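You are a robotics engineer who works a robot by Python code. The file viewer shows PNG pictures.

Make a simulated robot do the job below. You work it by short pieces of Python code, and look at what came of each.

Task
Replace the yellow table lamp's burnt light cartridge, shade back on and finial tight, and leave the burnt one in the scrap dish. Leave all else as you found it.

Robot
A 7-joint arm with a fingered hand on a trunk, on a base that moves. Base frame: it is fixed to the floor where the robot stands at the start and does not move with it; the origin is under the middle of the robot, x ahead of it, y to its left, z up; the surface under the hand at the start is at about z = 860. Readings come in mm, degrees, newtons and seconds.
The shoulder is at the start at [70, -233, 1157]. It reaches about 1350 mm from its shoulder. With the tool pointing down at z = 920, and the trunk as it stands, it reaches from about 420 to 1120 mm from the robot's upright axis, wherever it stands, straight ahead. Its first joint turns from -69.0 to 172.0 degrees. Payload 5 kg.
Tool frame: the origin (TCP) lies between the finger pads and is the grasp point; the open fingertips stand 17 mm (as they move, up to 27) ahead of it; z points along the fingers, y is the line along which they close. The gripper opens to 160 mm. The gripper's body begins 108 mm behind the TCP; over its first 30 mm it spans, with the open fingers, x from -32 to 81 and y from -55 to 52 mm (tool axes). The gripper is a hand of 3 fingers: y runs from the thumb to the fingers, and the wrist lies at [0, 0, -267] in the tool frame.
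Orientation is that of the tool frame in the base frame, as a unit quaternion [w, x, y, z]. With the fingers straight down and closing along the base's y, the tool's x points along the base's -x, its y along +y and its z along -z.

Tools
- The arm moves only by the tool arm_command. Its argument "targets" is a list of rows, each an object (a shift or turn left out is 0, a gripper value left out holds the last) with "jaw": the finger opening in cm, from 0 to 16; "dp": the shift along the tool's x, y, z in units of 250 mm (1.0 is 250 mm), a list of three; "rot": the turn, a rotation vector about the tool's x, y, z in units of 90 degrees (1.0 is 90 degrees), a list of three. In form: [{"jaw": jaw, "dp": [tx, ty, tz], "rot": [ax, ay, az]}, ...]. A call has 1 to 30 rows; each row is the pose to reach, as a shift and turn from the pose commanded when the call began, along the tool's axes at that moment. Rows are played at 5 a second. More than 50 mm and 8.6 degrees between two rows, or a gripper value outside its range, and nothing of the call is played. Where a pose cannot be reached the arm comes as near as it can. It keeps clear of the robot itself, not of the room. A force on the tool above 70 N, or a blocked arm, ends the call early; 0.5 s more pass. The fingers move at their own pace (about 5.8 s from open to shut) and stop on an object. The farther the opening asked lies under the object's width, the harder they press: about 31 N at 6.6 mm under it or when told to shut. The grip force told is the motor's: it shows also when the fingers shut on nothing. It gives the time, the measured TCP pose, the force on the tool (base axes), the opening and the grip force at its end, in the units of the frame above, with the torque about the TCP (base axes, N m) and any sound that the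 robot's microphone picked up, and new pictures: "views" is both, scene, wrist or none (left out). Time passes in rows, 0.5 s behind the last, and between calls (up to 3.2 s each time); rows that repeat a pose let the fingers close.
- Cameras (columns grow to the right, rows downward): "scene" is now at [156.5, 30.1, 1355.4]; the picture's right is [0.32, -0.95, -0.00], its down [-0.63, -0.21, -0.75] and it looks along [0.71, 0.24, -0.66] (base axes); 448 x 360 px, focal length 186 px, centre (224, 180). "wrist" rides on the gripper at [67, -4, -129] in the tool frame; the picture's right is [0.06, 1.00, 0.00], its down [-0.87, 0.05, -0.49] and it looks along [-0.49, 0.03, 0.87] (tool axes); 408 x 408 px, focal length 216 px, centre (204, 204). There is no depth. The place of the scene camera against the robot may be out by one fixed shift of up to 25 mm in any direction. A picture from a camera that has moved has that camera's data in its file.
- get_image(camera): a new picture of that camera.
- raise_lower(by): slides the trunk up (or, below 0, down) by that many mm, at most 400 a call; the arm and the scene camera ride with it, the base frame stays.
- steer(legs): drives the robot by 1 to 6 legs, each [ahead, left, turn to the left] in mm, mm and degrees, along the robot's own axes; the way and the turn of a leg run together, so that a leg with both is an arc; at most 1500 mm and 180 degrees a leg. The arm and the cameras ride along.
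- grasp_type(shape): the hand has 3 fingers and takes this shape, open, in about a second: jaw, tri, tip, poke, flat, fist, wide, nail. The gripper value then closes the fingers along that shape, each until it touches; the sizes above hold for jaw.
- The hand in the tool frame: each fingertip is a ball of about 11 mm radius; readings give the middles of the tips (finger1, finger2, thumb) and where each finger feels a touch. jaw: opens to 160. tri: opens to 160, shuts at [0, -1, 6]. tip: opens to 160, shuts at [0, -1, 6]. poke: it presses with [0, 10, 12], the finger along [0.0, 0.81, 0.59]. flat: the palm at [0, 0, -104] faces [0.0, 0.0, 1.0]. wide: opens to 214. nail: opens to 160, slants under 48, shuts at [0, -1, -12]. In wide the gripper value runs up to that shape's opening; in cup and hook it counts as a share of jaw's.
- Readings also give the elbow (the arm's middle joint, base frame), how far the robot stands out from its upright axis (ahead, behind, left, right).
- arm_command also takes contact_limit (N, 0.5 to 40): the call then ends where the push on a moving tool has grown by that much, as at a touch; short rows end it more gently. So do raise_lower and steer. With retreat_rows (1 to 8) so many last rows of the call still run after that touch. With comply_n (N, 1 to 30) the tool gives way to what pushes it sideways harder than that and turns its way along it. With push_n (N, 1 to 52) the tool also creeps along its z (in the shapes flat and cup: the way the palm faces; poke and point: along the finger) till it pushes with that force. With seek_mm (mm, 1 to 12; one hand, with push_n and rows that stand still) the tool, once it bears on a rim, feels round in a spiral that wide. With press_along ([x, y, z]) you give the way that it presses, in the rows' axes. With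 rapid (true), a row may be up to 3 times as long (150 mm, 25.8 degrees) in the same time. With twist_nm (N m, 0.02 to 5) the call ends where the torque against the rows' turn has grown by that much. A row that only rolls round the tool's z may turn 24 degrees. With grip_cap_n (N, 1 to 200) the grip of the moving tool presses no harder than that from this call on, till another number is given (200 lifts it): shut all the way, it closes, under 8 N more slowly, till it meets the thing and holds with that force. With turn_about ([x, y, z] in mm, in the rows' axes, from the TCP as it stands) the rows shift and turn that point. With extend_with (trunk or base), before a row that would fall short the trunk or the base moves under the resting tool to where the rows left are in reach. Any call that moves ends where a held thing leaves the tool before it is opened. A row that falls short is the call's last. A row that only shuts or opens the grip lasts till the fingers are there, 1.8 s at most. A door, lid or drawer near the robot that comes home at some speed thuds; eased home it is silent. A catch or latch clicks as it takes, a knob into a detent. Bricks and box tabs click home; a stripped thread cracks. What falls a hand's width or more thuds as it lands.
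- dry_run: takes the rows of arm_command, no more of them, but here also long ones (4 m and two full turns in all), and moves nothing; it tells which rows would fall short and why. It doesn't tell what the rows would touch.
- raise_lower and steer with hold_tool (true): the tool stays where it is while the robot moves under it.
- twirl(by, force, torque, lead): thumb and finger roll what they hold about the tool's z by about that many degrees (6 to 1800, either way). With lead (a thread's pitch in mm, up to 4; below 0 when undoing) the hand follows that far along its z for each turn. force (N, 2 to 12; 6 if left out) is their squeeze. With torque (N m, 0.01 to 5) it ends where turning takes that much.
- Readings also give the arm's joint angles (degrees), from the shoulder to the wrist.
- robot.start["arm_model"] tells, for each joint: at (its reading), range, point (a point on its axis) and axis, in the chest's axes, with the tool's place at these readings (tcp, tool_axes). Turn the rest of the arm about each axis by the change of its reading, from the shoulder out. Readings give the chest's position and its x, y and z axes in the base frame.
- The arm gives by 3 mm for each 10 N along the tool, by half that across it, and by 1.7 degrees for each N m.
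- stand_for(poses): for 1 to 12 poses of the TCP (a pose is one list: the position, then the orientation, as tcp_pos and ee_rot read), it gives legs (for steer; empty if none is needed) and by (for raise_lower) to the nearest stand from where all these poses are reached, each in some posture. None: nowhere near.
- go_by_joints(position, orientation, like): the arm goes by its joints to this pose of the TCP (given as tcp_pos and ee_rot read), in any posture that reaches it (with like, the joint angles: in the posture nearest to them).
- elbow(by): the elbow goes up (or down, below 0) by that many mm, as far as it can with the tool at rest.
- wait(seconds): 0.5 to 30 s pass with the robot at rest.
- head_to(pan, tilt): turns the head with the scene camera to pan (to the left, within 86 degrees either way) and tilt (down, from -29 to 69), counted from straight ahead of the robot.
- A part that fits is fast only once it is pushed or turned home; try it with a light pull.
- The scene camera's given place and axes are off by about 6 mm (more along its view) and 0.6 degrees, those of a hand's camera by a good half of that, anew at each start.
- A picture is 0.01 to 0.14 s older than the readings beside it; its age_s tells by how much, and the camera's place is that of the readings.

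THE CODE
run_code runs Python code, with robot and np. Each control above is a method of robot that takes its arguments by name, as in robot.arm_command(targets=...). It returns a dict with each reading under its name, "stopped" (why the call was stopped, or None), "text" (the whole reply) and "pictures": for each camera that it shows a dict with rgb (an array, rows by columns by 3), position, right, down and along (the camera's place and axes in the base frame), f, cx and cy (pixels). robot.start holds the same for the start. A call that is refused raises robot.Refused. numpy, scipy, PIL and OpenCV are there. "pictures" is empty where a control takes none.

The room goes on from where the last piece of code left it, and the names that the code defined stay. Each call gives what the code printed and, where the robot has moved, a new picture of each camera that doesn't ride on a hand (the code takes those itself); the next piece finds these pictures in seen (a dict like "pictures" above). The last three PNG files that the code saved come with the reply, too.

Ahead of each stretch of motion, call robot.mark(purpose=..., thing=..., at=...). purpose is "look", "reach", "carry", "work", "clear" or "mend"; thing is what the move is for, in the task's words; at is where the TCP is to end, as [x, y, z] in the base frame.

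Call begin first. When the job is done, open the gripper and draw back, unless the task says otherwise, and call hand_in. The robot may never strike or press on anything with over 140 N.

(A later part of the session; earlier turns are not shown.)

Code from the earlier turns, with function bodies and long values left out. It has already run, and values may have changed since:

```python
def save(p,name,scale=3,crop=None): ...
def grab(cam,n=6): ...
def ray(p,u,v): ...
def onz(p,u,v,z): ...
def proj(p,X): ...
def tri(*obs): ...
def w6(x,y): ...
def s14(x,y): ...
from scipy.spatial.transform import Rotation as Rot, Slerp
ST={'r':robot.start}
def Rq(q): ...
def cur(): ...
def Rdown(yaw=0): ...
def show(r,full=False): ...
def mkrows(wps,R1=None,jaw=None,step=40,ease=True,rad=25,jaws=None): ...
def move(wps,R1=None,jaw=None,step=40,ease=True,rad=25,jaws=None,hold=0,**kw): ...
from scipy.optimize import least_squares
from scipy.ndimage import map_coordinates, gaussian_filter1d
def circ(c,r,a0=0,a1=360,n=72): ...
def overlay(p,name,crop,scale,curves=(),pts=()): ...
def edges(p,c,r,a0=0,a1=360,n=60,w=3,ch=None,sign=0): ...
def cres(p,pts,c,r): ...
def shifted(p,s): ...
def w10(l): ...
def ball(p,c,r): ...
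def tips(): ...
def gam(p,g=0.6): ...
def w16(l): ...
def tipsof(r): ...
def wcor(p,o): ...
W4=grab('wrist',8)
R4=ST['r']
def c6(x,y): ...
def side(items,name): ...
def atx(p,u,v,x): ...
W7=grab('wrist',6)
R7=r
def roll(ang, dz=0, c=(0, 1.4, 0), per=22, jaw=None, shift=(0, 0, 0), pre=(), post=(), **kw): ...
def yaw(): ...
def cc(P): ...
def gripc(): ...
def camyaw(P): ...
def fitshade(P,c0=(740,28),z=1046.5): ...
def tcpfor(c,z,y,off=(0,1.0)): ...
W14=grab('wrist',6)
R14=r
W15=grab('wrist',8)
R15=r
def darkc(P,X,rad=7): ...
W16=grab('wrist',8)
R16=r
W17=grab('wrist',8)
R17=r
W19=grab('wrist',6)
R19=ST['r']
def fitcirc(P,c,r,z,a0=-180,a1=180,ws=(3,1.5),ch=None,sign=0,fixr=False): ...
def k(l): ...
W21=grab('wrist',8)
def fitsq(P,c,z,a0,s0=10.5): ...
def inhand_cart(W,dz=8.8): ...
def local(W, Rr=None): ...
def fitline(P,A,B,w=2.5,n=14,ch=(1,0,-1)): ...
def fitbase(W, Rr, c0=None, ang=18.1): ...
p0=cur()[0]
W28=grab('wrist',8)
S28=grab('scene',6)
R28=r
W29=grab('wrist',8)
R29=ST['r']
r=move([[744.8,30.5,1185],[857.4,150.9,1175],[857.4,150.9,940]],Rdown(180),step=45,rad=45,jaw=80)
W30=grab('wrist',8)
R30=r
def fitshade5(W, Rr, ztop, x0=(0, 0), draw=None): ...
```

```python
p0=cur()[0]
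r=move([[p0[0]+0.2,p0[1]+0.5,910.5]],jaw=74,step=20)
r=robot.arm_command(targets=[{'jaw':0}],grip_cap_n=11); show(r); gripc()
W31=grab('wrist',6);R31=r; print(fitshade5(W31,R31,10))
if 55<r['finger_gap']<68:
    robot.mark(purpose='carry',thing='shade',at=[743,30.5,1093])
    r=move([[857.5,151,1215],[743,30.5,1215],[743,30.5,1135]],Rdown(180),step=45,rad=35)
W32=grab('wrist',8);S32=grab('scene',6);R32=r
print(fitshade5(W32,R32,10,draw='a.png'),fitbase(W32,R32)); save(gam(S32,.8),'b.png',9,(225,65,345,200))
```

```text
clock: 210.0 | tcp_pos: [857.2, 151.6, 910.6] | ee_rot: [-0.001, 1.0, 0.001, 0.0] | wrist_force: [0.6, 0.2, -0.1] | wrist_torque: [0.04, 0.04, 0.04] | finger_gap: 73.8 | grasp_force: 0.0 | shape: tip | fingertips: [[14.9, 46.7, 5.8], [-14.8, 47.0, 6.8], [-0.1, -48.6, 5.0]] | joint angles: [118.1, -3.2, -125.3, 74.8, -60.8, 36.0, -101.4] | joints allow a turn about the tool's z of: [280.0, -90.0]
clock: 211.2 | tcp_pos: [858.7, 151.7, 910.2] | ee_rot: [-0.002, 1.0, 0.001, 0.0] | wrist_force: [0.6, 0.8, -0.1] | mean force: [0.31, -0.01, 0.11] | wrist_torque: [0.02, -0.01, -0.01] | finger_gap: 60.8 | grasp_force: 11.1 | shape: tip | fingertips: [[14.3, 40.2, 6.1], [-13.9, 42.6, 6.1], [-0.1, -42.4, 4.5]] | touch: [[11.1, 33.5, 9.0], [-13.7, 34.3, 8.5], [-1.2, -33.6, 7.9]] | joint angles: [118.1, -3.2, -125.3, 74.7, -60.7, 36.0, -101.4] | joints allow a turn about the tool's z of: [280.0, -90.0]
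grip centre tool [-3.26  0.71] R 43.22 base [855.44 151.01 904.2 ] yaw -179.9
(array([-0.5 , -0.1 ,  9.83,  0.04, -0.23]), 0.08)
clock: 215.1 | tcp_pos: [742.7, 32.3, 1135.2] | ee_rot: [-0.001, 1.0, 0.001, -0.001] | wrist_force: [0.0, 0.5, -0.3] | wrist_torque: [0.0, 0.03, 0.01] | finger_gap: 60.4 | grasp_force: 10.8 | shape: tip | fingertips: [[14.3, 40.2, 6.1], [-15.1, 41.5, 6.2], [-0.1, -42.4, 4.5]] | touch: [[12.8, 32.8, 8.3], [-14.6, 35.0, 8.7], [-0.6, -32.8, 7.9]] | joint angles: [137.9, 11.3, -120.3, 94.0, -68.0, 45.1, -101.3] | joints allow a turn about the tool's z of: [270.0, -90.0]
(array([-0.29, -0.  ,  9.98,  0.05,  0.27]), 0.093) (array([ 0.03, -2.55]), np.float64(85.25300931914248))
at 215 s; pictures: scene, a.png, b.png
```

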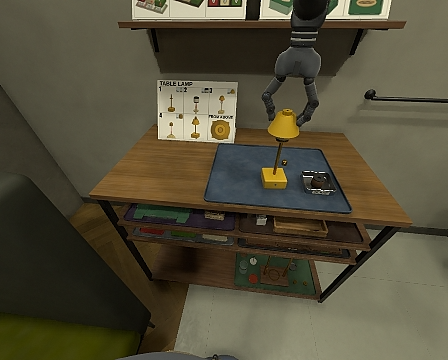

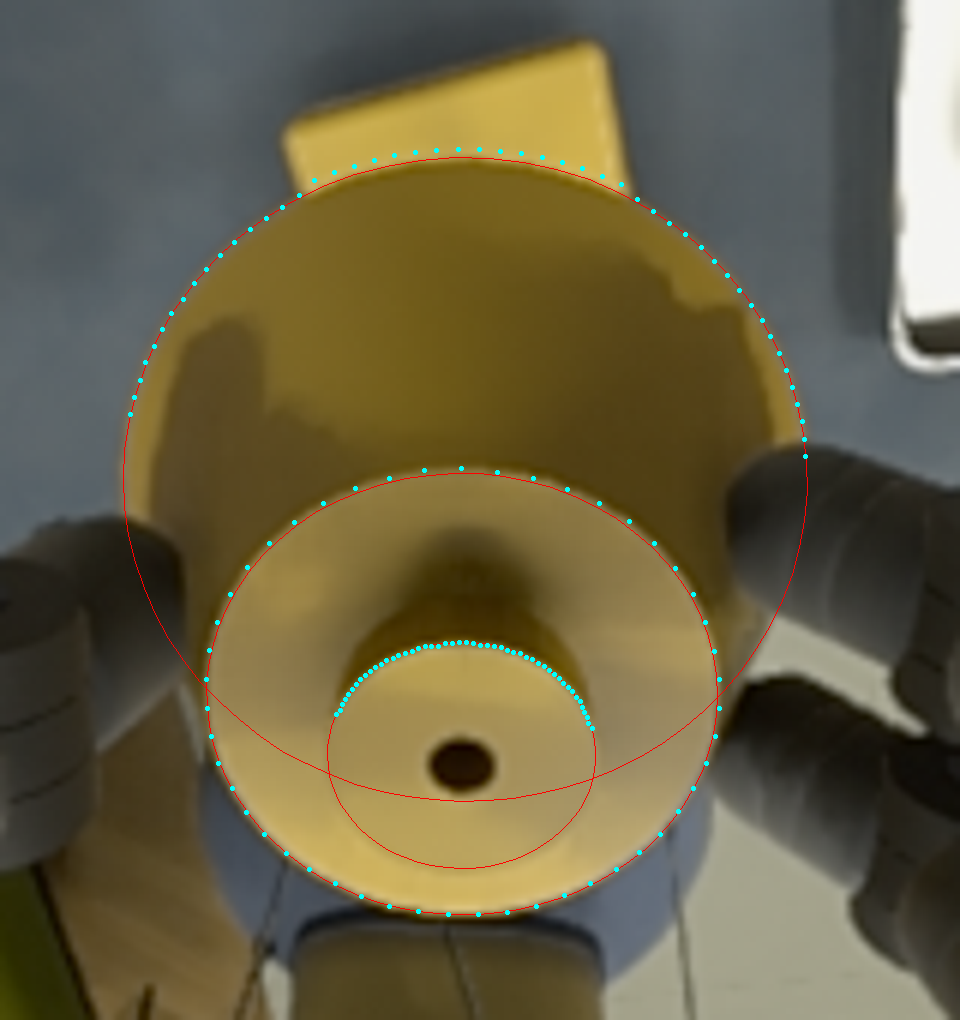

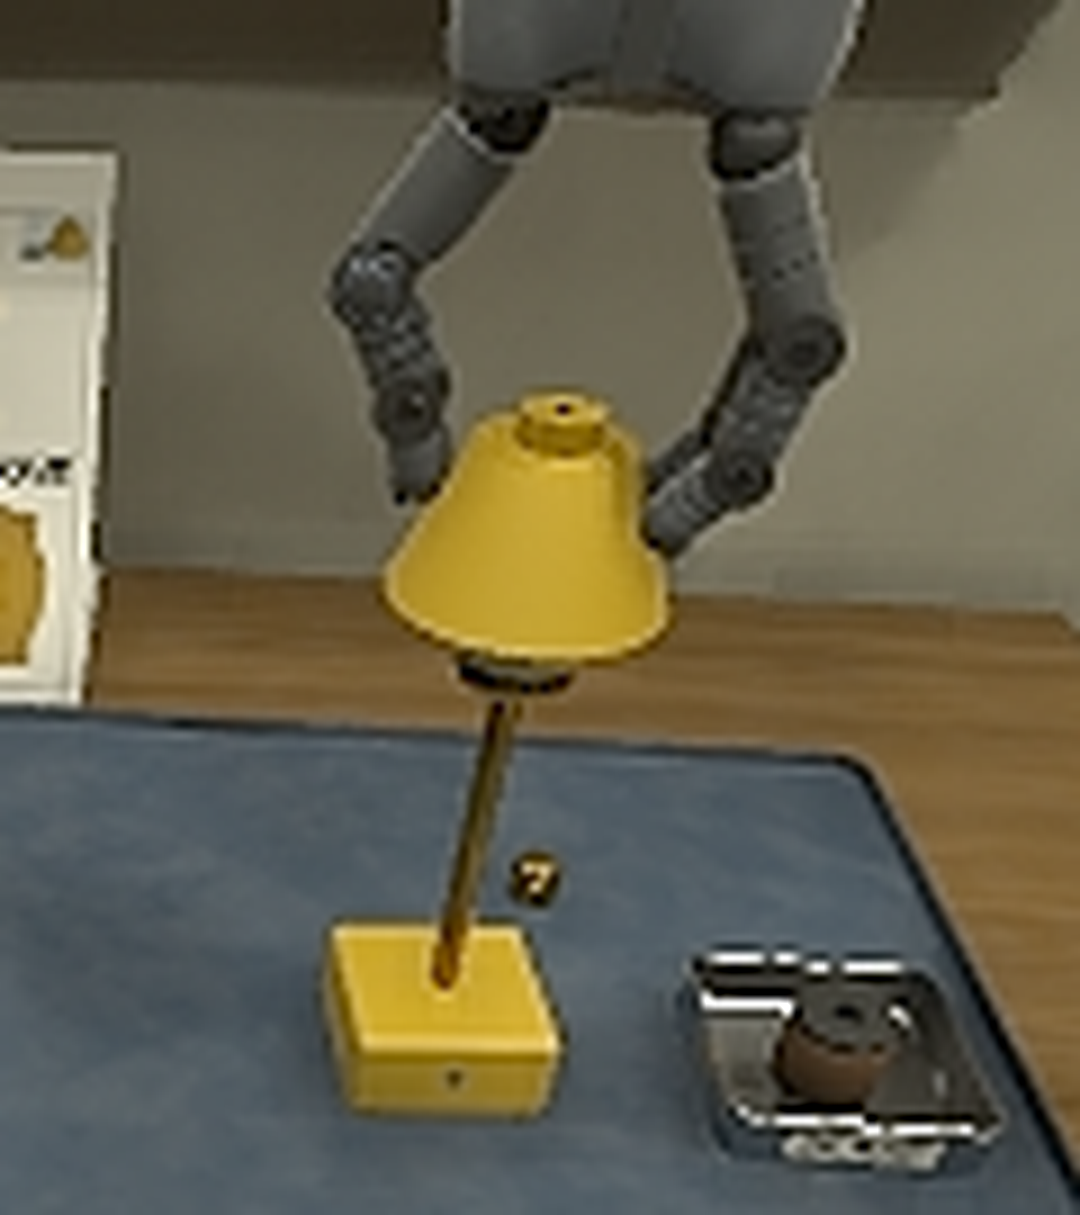

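```python
p0,R0=cur()
pts=[[1.7,-2.0,-3],[1.7,-2.0,-7],[1.7,-2.0,-11],[1.7,-2.0,-15],[1.7,-2.0,-19]]+[[1.7,-2.0,-z] for z in (24,29,34,39,43,47)]
r=robot.arm_command(targets=[{'dp':(R0.inv().apply(q)/250).tolist()} for q in pts],contact_limit=3); show(r)
W33=grab('wrist',8);S33=grab('scene',6);R33=r
print(fitshade5(W33,R33,10),fitbase(W33,R33)); save(gam(W33,.7),'a.png',6,(115,90,295,260)); save(gam(S33,.8),'b.png',9,(225,65,345,200))
```

```text
clock: 218.0 | tcp_pos: [742.8, 29.3, 1091.7] | ee_rot: [-0.001, 1.0, 0.001, -0.001] | wrist_force: [1.2, -0.7, 0.3] | wrist_torque: [0.01, 0.0, 0.02] | finger_gap: 60.8 | grasp_force: 11.1 | shape: tip | fingertips: [[14.3, 40.2, 6.1], [-15.1, 41.5, 6.2], [-0.1, -42.4, 4.5]] | touch: [[11.7, 32.8, 9.2], [-13.6, 34.9, 8.8], [-1.2, -32.7, 8.3]] | joint angles: [135.0, 12.3, -120.1, 96.3, -66.4, 41.2, -99.1] | joints allow a turn about the tool's z of: [270.0, -90.0] | stopped in row 11: the force on the tool changed by as much as was asked; the commanded pose now lies on the row's line, as far along as the tool got
(array([ 0.09, -0.13,  9.84,  0.21,  1.2 ]), 0.108) (array([-1.28, -0.35]), np.float64(85.13233171762458))
at 218 s; pictures: scene, a.png, b.png
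```

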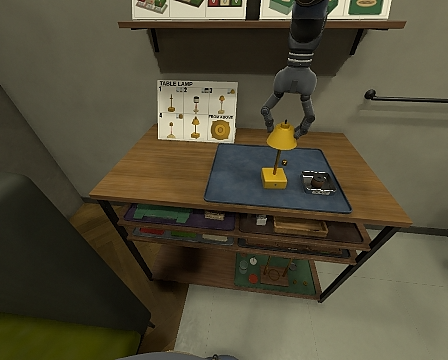

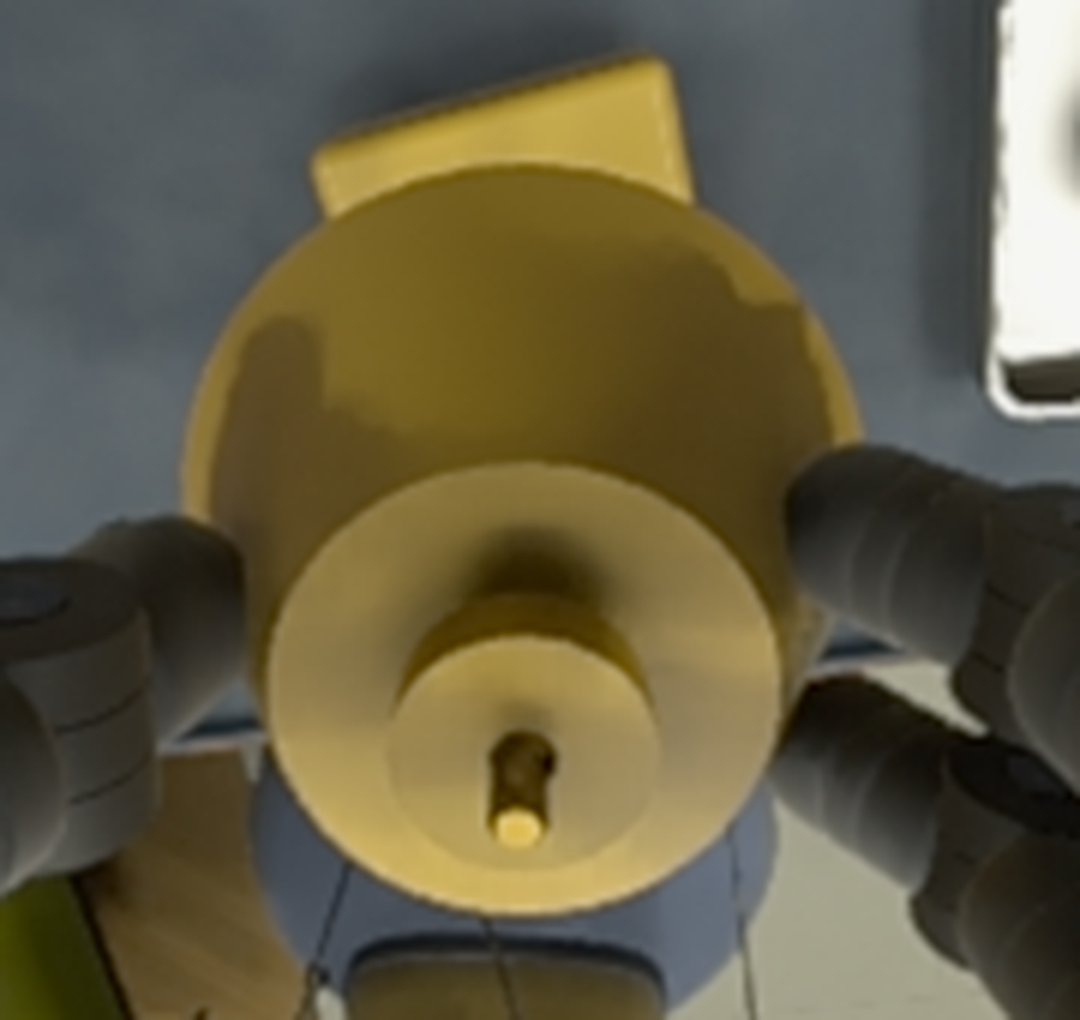

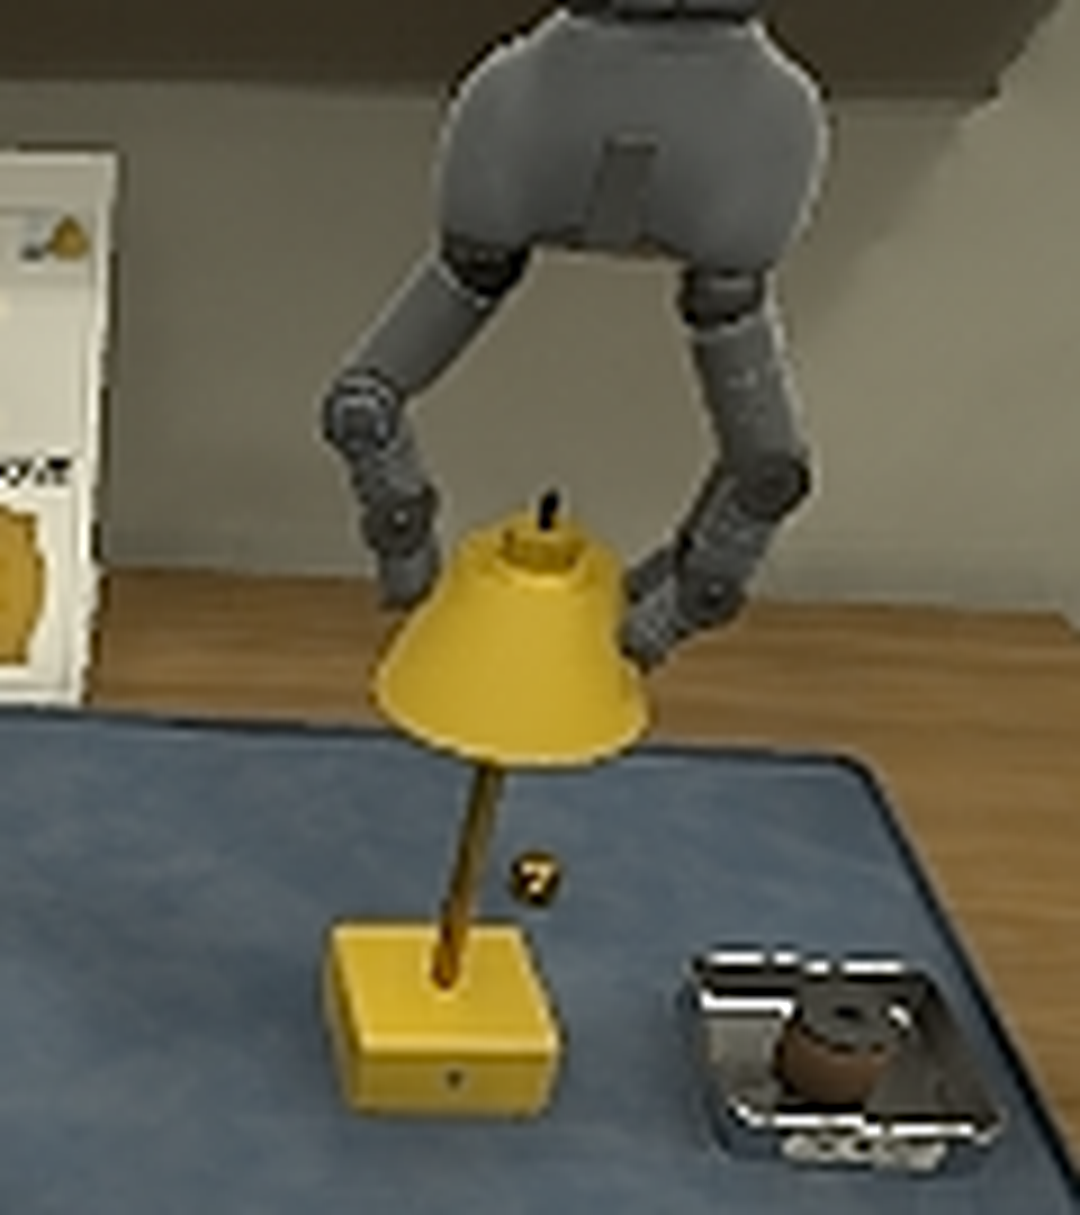

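```python
robot.mark(purpose='clear',thing='shade',at=[743,29.5,1160])
show(robot.arm_command(targets=[{'jaw':7.4}]))
W34=grab('wrist',8);R34=ST['r']; print(fitshade5(W34,R34,10),fitbase(W34,R34))
robot.mark(purpose='reach',thing='finial',at=[887,-4,882.5])
r=move([[743,29.5,1185],[887,-4,1175],[887,-4,903]],Rdown(180),step=45,rad=45,jaw=34,jaws=0.25)
W35=grab('wrist',8);R35=r
side([(gam(W16,.7),(175,180,235,245),11),(gam(W34,.7),(175,180,235,245),11)],'b.png')
save(gam(W35,.5),'a.png',16,(175,155,235,220))
```

```text
clock: 219.1 | tcp_pos: [742.4, 29.6, 1091.6] | ee_rot: [-0.001, 1.0, 0.001, -0.001] | wrist_force: [0.1, 0.0, -0.1] | mean force: [0.64, -0.02, 0.36] | wrist_torque: [-0.04, 0.0, -0.01] | finger_gap: 73.6 | grasp_force: 0.1 | shape: tip | fingertips: [[14.8, 46.8, 6.0], [-15.4, 47.6, 5.6], [0.1, -49.8, 5.6]] | joint angles: [135.0, 12.3, -120.1, 96.4, -66.4, 41.2, -99.0] | joints allow a turn about the tool's z of: [270.0, -90.0]
(array([ 0.35, -0.33,  9.73,  0.05, -0.3 ]), 0.119) (array([-0.86, -0.44]), np.float64(85.69429506558319))
clock: 222.7 | tcp_pos: [888.1, -6.9, 901.6] | ee_rot: [0.001, 1.0, -0.003, -0.002] | wrist_force: [0.6, 0.5, -0.6] | wrist_torque: [0.01, 0.02, 0.01] | finger_gap: 32.9 | grasp_force: 0.0 | shape: tip | fingertips: [[15.8, 28.0, 6.3], [-15.0, 27.0, 7.0], [-0.1, -29.5, 4.9]] | joint angles: [117.9, 8.9, -127.2, 79.7, -62.9, 32.4, -110.1] | joints allow a turn about the tool's z of: [290.0, -70.0]
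at 223 s; pictures: scene, b.png, a.png
```

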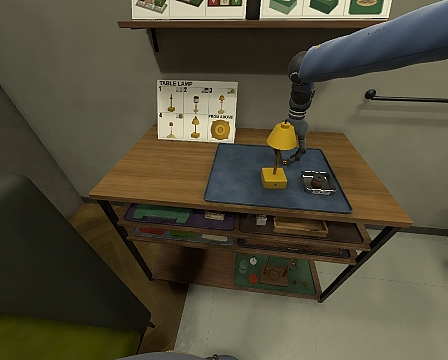

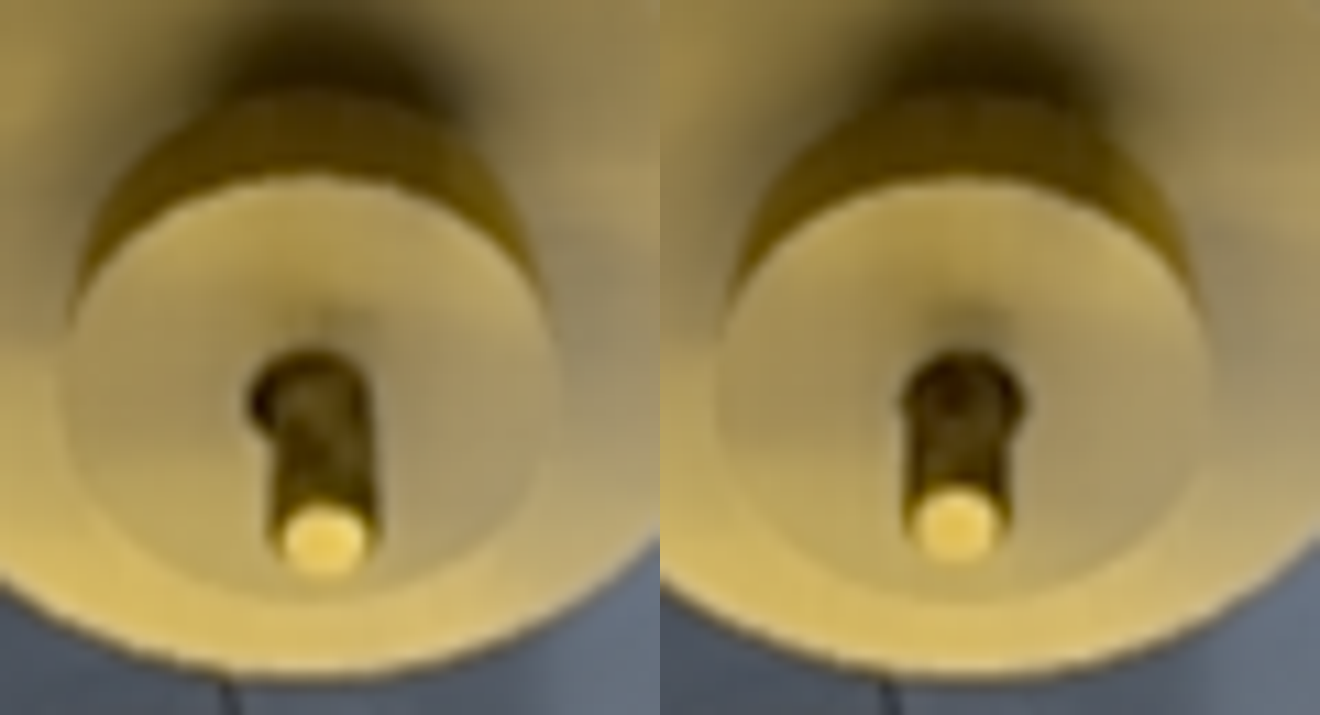

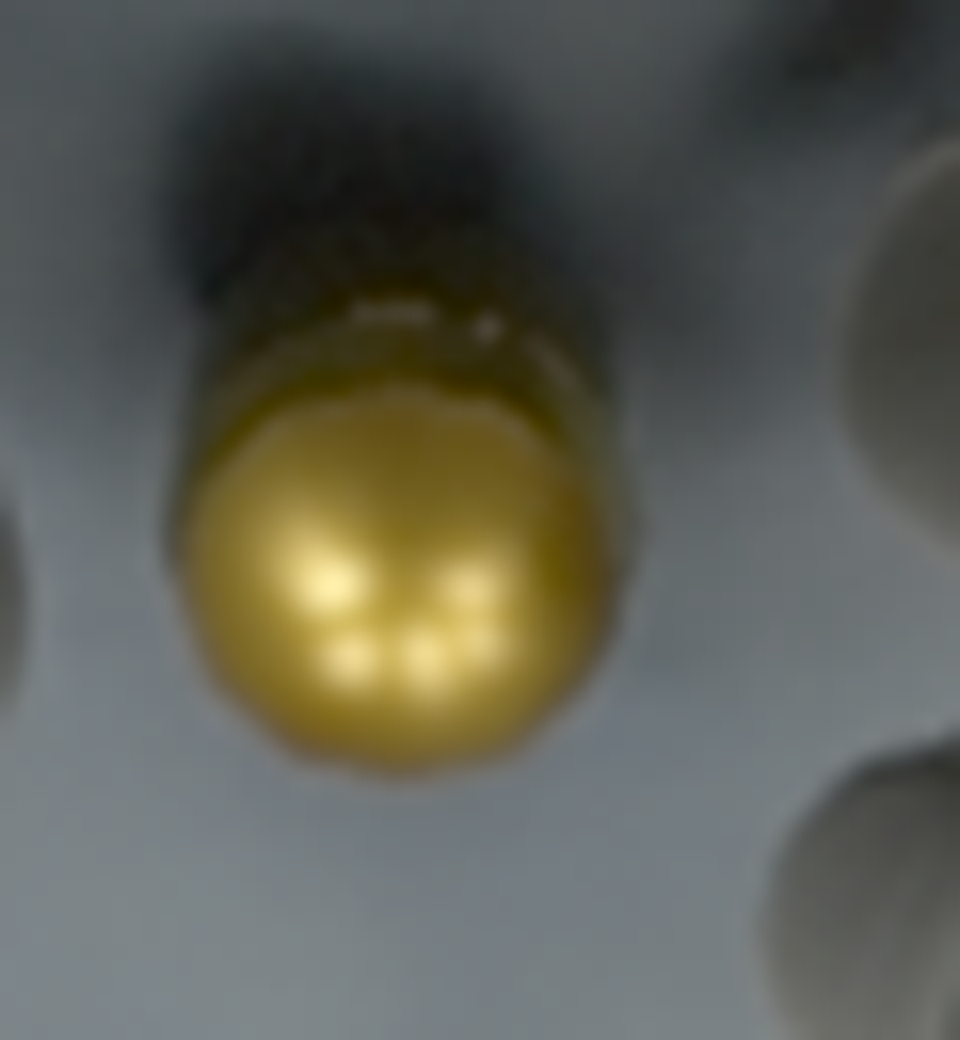

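```python
def finxy(W,Rr,pts,zt):
    P=local(W,Rr); f=least_squares(lambda x:cres(P,pts,np.array([x[0],x[1],zt]),x[2]),[0,0,12]); return f.x
print('35',finxy(W35,R35,np.array([(165,520),(200,400),(290,322),(400,300),(500,318),(585,385),(640,520)])/16+[175,155],878.2-R35['tcp_pos'][2]))
print('14',finxy(W14,R14,np.array([(405,590),(425,525),(470,492),(520,483),(575,495),(615,535),(634,590)])/7+[130,120],878.2-R14['tcp_pos'][2]))
def dome(W,Rr,zc,c0=(0,0),name=None):
    # the dome's far outline as a sphere of given centre height
    P=local(W,Rr); g=np.asarray(P['rgb'],float)@np.array([1,0,-1.]); q=proj(P,[c0[0],c0[1],zc]); x=np.array([q[0],q[1],10*P['f']/np.linalg.norm(np.array([0,0,zc])-P['position'])])
    for w in (6,3,2):
        E=[]
        for a in np.radians(np.linspace(25,155,27)):
            s=np.arange(-w-1,w+1.01,.1); Q=x[:2]+(x[2]+s)[:,None]*[np.cos(a),np.sin(a)]; v=map_coordinates(g,[Q[:,1]-.5,Q[:,0]-.5],order=1); d=-gaussian_filter1d(v,6,order=1); d[abs(s)>w]=-9; E.append(Q[np.argmax(d)])
        E=np.array(E); r0=x[2]; x[:2]=least_squares(lambda c:np.linalg.norm(E-c,axis=1)-r0,x[:2],loss='cauchy',f_scale=.4).x
    if name: overlay(gam(P,.5),name,(170,155,240,230),13,[],E)
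    return onz(P,x[0],x[1],zc),x
print('35',dome(W35,R35,879-R35['tcp_pos'][2],(-1,3),'a.png'))
print('14',dome(W14,R14,879-R14['tcp_pos'][2],(-4,-1)))
print('7',dome(W7,R7,1132.5-R7['tcp_pos'][2],(0,-1),'b.png'))
```

```text
35 [-0.42  1.8  11.77]
14 [-3.73 -1.53 11.79]
35 (array([  1.63,   2.25, -22.6 ]), array([199.61, 185.64,  12.61]))
14 (array([-2.73,  1.05, -2.8 ]), array([200.54, 202.89,  14.05]))
7 (array([2.05, 2.24, 1.8 ]), array([199.14, 200.03,  14.43]))
at 223 s; pictures: a.png, b.png
```

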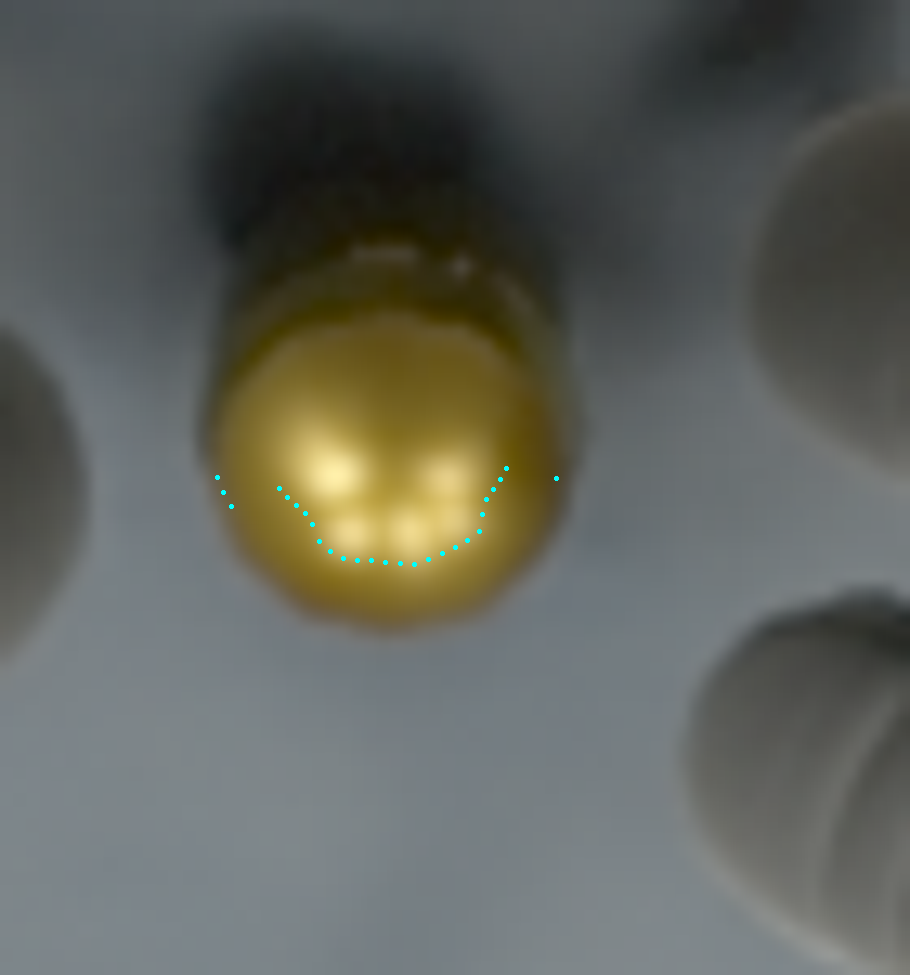

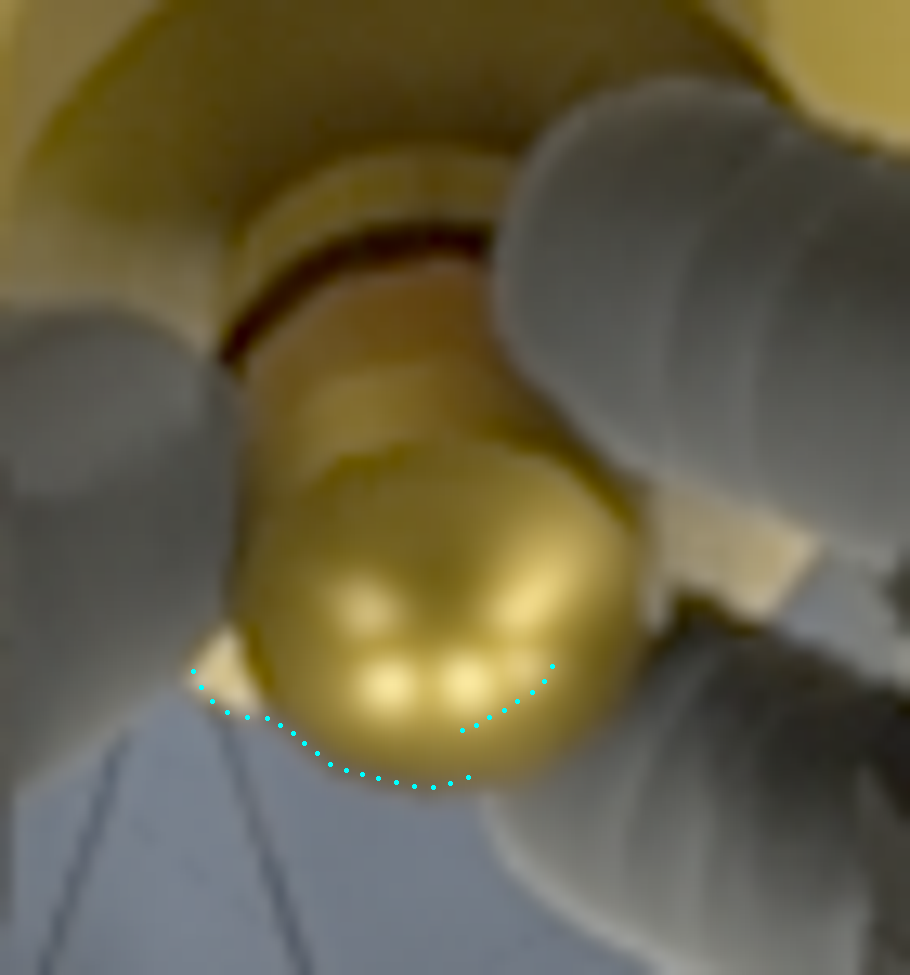

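```python
p0=cur()[0]
r=move([[p0[0]-0.3,p0[1]+3.0,895],[p0[0]-0.3,p0[1]+3.0,881.5]],Rdown(180),jaw=27,step=5,ease=False,rad=3,contact_limit=2)
W36=grab('wrist',6);R36=r
r=robot.arm_command(targets=[{'jaw':0}],grip_cap_n=8); show(r); gripc()
W37=grab('wrist',6);R37=r
side([(gam(W36,.5),(165,155,245,230),9),(gam(W37,.5),(165,155,245,230),9)],'a.png')
```

```text
clock: 224.3 | tcp_pos: [887.6, -2.8, 883.9] | ee_rot: [-0.001, 1.0, 0.0, 0.004] | wrist_force: [0.7, 0.3, 0.2] | wrist_torque: [-0.01, -0.01, -0.01] | finger_gap: 26.7 | grasp_force: 0.1 | shape: tip | fingertips: [[14.6, 23.8, 5.4], [-15.1, 24.0, 6.2], [1.2, -25.5, 5.7]] | joint angles: [116.7, 9.1, -127.1, 80.2, -61.8, 30.6, -109.7] | joints allow a turn about the tool's z of: [290.0, -70.0]
clock: 226.0 | tcp_pos: [887.6, -2.7, 883.9] | ee_rot: [-0.001, 1.0, 0.0, 0.004] | wrist_force: [0.1, 0.2, 0.2] | mean force: [-0.13, -0.33, 0.15] | wrist_torque: [-0.03, 0.02, 0.0] | finger_gap: 13.3 | grasp_force: 5.6 | shape: tip | fingertips: [[15.2, 9.9, 6.1], [-14.7, 19.1, 6.3], [-0.6, -20.1, 4.7]] | touch: [[6.8, 6.5, 4.8], [-10.9, 10.8, 4.7], [-2.2, -11.1, 4.3]] | joint angles: [116.7, 9.1, -127.1, 80.3, -61.7, 30.6, -109.7] | joints allow a turn about the tool's z of: [290.0, -70.0]
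grip centre tool [-3.96  0.83] R 21.2 base [883.69  -3.52 877.87] yaw 180.0
at 226 s; pictures: scene, a.png
```

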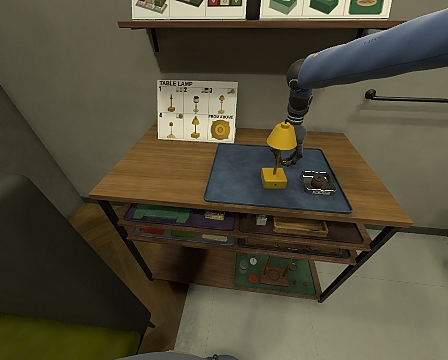

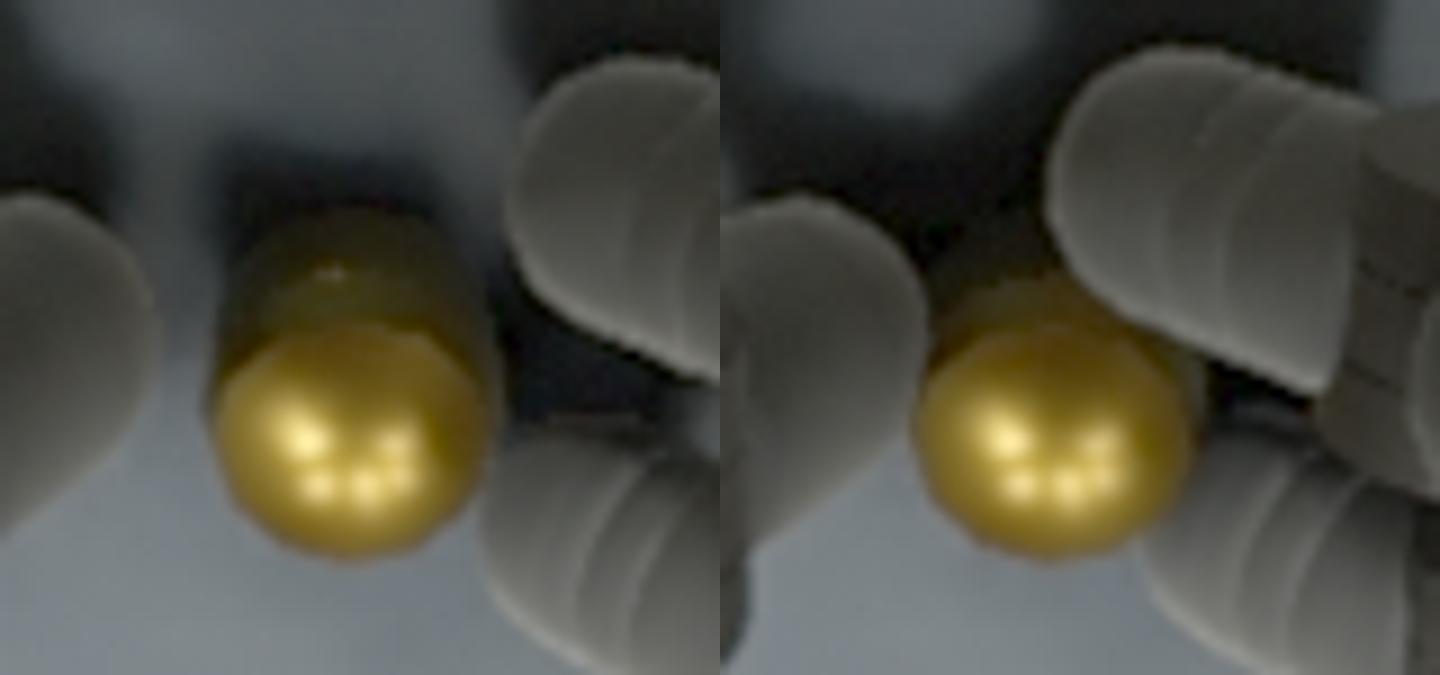

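```python
robot.mark(purpose='mend',thing='finial',at=[884,-3,882.3])
p0,R0=cur(); d=(R0.inv().apply([-3.7,-0.2,-1.5])/250).tolist()
r=robot.arm_command(targets=[{'jaw':2.4},{'jaw':2.4,'dp':d},{'jaw':2.4,'dp':d},{'jaw':0,'dp':d}],grip_cap_n=8); show(r); gripc()
W38=grab('wrist',6);R38=r
side([(gam(W37,.5),(165,155,245,230),9),(gam(W38,.5),(165,155,245,230),9)],'a.png')
```

```text
clock: 228.5 | tcp_pos: [885.2, -2.2, 882.7] | ee_rot: [-0.001, 1.0, 0.002, 0.002] | wrist_force: [-0.3, 2.3, 1.8] | mean force: [0.33, -0.4, 2.48] | wrist_torque: [0.0, 0.06, 0.02] | finger_gap: 15.0 | grasp_force: 8.1 | shape: tip | fingertips: [[15.1, 18.9, 5.6], [-14.7, 19.1, 6.3], [-0.2, -19.1, 5.4]] | touch: [[8.6, 12.5, 6.1], [-12.4, 14.1, 10.3], [-2.4, -10.1, 6.6]] | joint angles: [116.7, 9.2, -126.9, 80.8, -61.7, 30.3, -109.4] | joints allow a turn about the tool's z of: [290.0, -70.0]
grip centre tool [0.09 2.86] R 21.96 base [885.33  -5.05 876.69] yaw -179.8
at 229 s; pictures: scene, a.png
```

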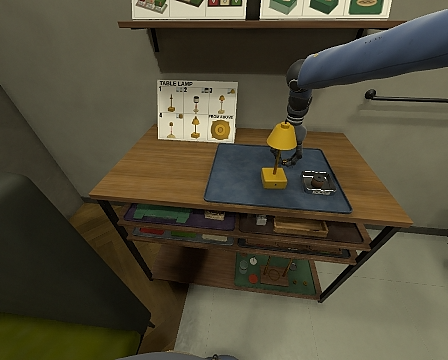

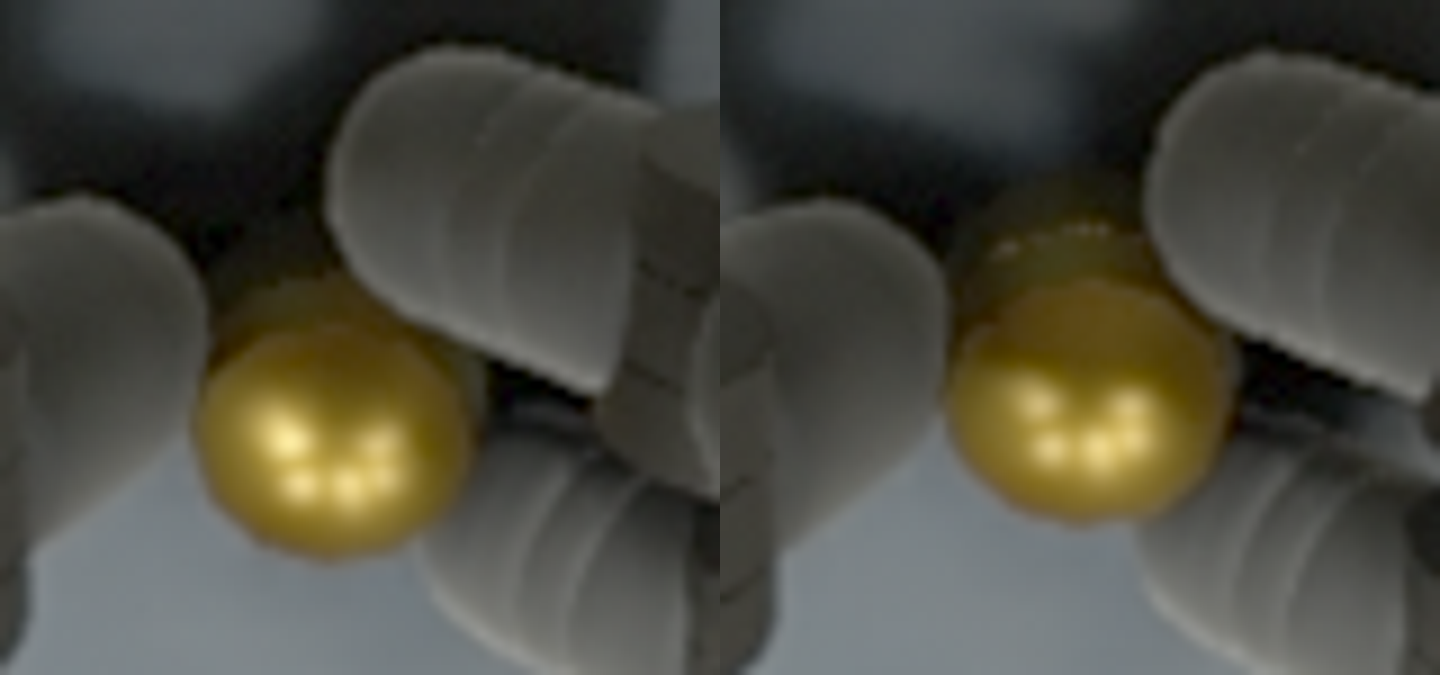

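```python
robot.mark(purpose='carry',thing='finial',at=[742.5,32,1137])
r=move([[885,-2.5,1190],[742.3,32,1180],[742.3,32,1152]],Rdown(180),step=42,rad=60)
W39=grab('wrist',8);S39=grab('scene',6);R39=r; gripc()
print(fitshade5(W39,R39,1102-R39['tcp_pos'][2],(1,-2),draw='c.png'),fitbase(W39,R39))
side([(gam(W38,.5),(165,145,245,230),9),(gam(W39,.5),(165,145,245,230),9)],'a.png'); save(gam(S39,.8),'b.png',15,(258,90,320,160))
```

```text
clock: 232.3 | tcp_pos: [740.6, 33.1, 1150.5] | ee_rot: [0.001, 1.0, 0.001, -0.002] | wrist_force: [0.1, 0.8, -0.5] | wrist_torque: [-0.02, 0.02, -0.03] | finger_gap: 15.0 | grasp_force: 7.8 | shape: tip | fingertips: [[15.1, 18.9, 5.6], [-14.7, 19.1, 6.3], [-0.2, -19.1, 5.4]] | touch: [[9.2, 11.8, 6.5], [-8.9, 12.8, 6.1], [-1.5, -8.9, 4.6]] | joint angles: [138.2, 11.2, -119.2, 92.8, -70.4, 46.0, -102.9] | joints allow a turn about the tool's z of: [280.0, -90.0]
grip centre tool [0.09 2.86] R 21.96 base [ 740.67   30.23 1144.51] yaw -179.9
(array([  1.48,  -2.95, -49.6 ,  -0.66,  -1.89]), 0.58) (array([ 2.5 , -3.57]), np.float64(86.26286896686102))
at 232 s; pictures: scene, c.png, a.png, b.png
```

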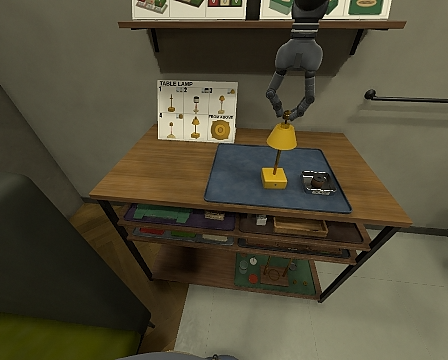

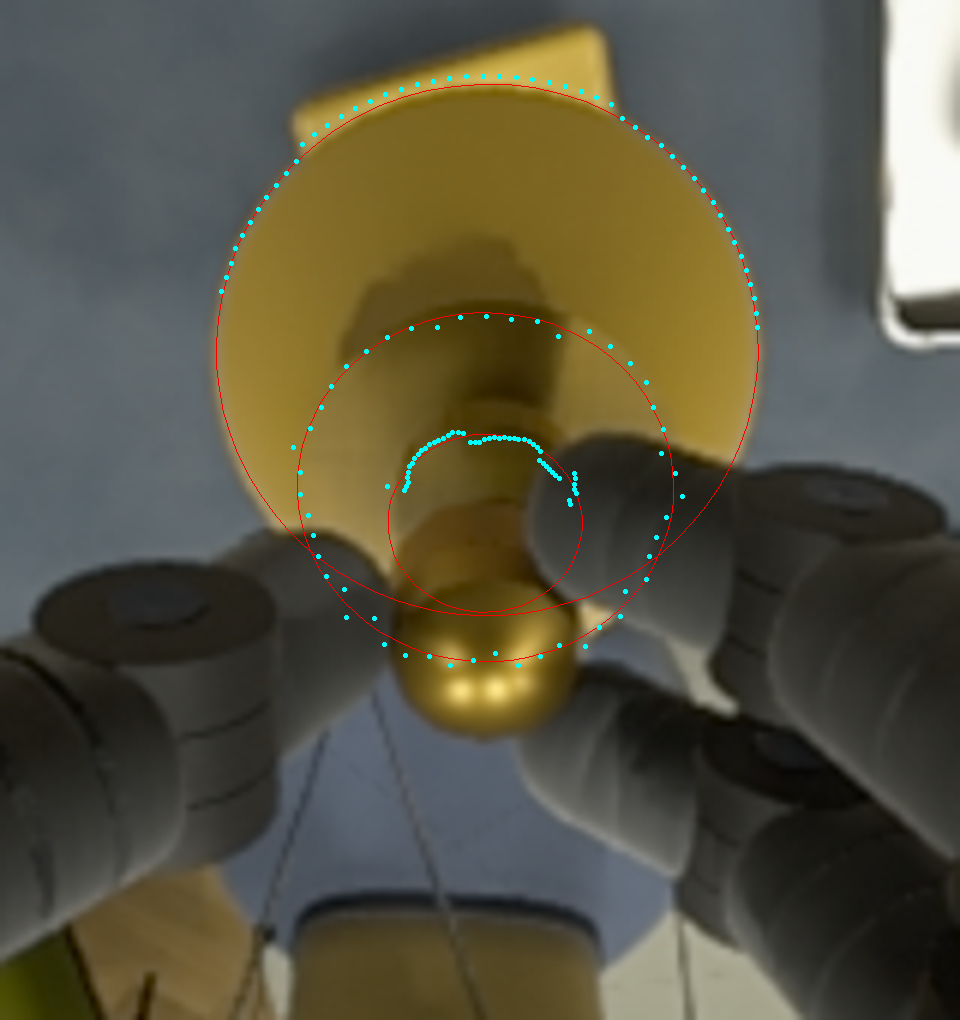

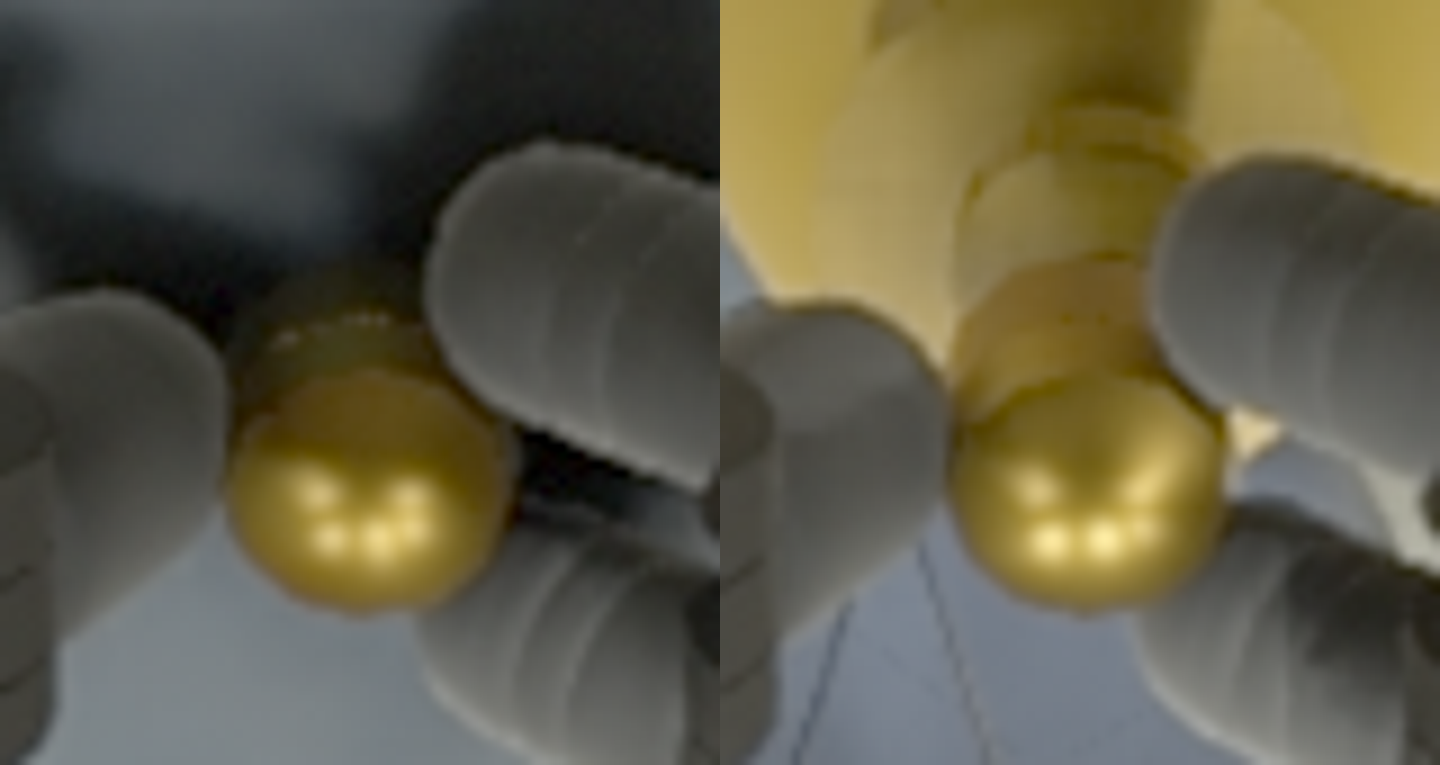

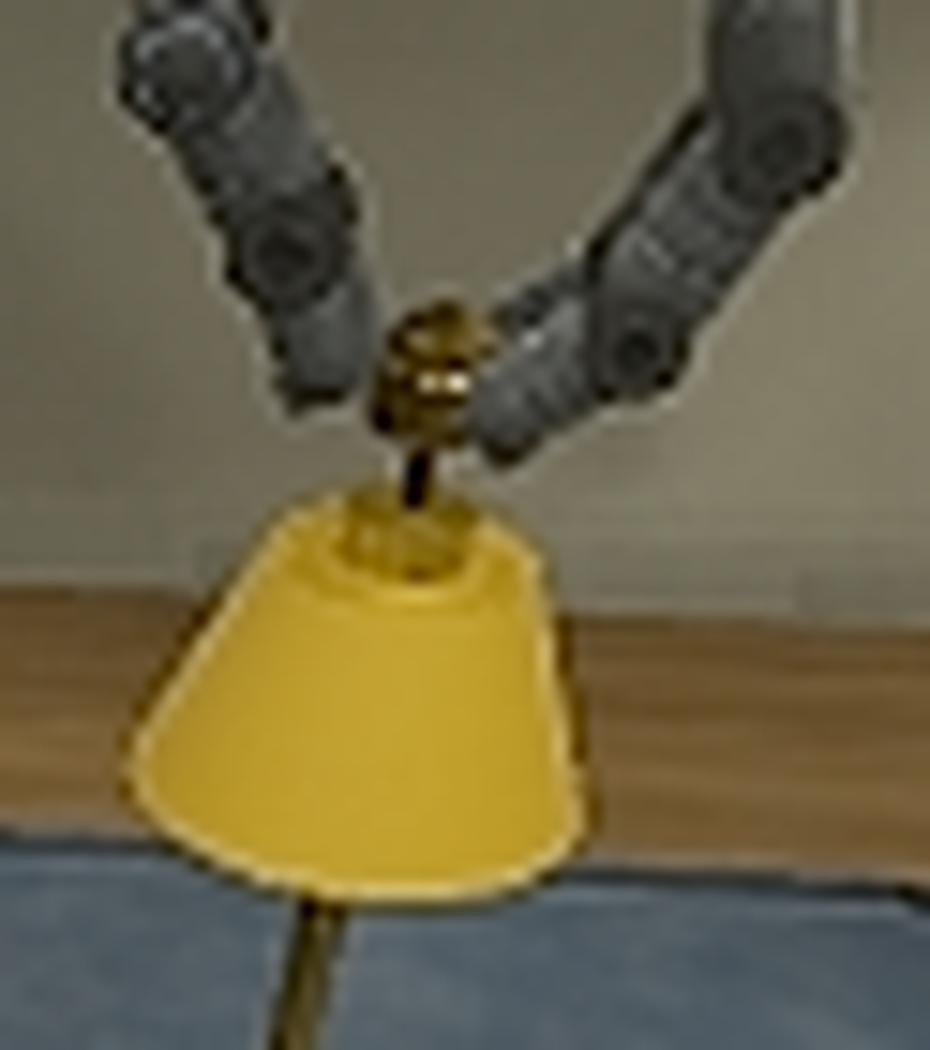

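```python
P=local(W39,R39)
print('bottom front',onz(P,206.7,173.3,-18.4),'top front',onz(P,206.4,145+320/9,-4.4),'far',onz(P,205.6,145+613/9,-0.4))
print('rim',finxy(W38,R38,np.array([(228,440),(282,337),(375,316),(518,450)])/9+[165,145],-4.4))
P=local(W4,R4); zb=1112.6-R4['tcp_pos'][2]; c=np.r_[fitbase(W4,R4,ang=14.2)[0],0]
print('W4',c,onz(P,178+358/14,156+280/14,zb)-c,onz(P,178+355/14,156+382/14,zb+14)-c,onz(P,178+355/14,156+850/14,zb+18)-c)
print('stud34',onz(local(W34,R34),175+297/11,180+524/11,1124-R34['tcp_pos'][2])[:2]-fitbase(W34,R34)[0])
for W,Rr in ((W34,R34),(W39,R39)):
    P=local(W,Rr); z=1045.2-Rr['tcp_pos'][2]; x=[*(fitbase(W,Rr)[0]+[1,.3]),50.2]
    for w in (3,1.5):
        e=np.r_[edges(P,[x[0],x[1],z],x[2],38,72,n=16,w=w,ch=(1,0,-1),sign=-1),edges(P,[x[0],x[1],z],x[2],-72,-38,n=16,w=w,ch=(1,0,-1),sign=-1)]
        x[:2]=least_squares(lambda x:cres(P,e,np.array([x[0],x[1],z]),50.2),x[:2],loss='cauchy',f_scale=.2).x
    print('shade rim',x)
```

```text
bottom front [ 13.94  -2.4  -18.4 ] top front [14.17 -1.99 -4.4 ] far [-9.64 -3.03 -0.4 ]
rim [ 3.25 -2.68 11.49]
W4 [-0.71 -0.37  0.  ] [ 13.79   0.29 -15.3 ] [14.02  0.42 -1.3 ] [-10.04  -1.11   2.7 ]
stud34 [1.83 0.34]
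shade rim [np.float64(0.4777739071176174), np.float64(-0.29271369839212674), 50.2]
shade rim [np.float64(3.274095623472993), np.float64(-3.6541381038359617), 50.2]
at 232 s; pictures: none, as the robot has not moved
```

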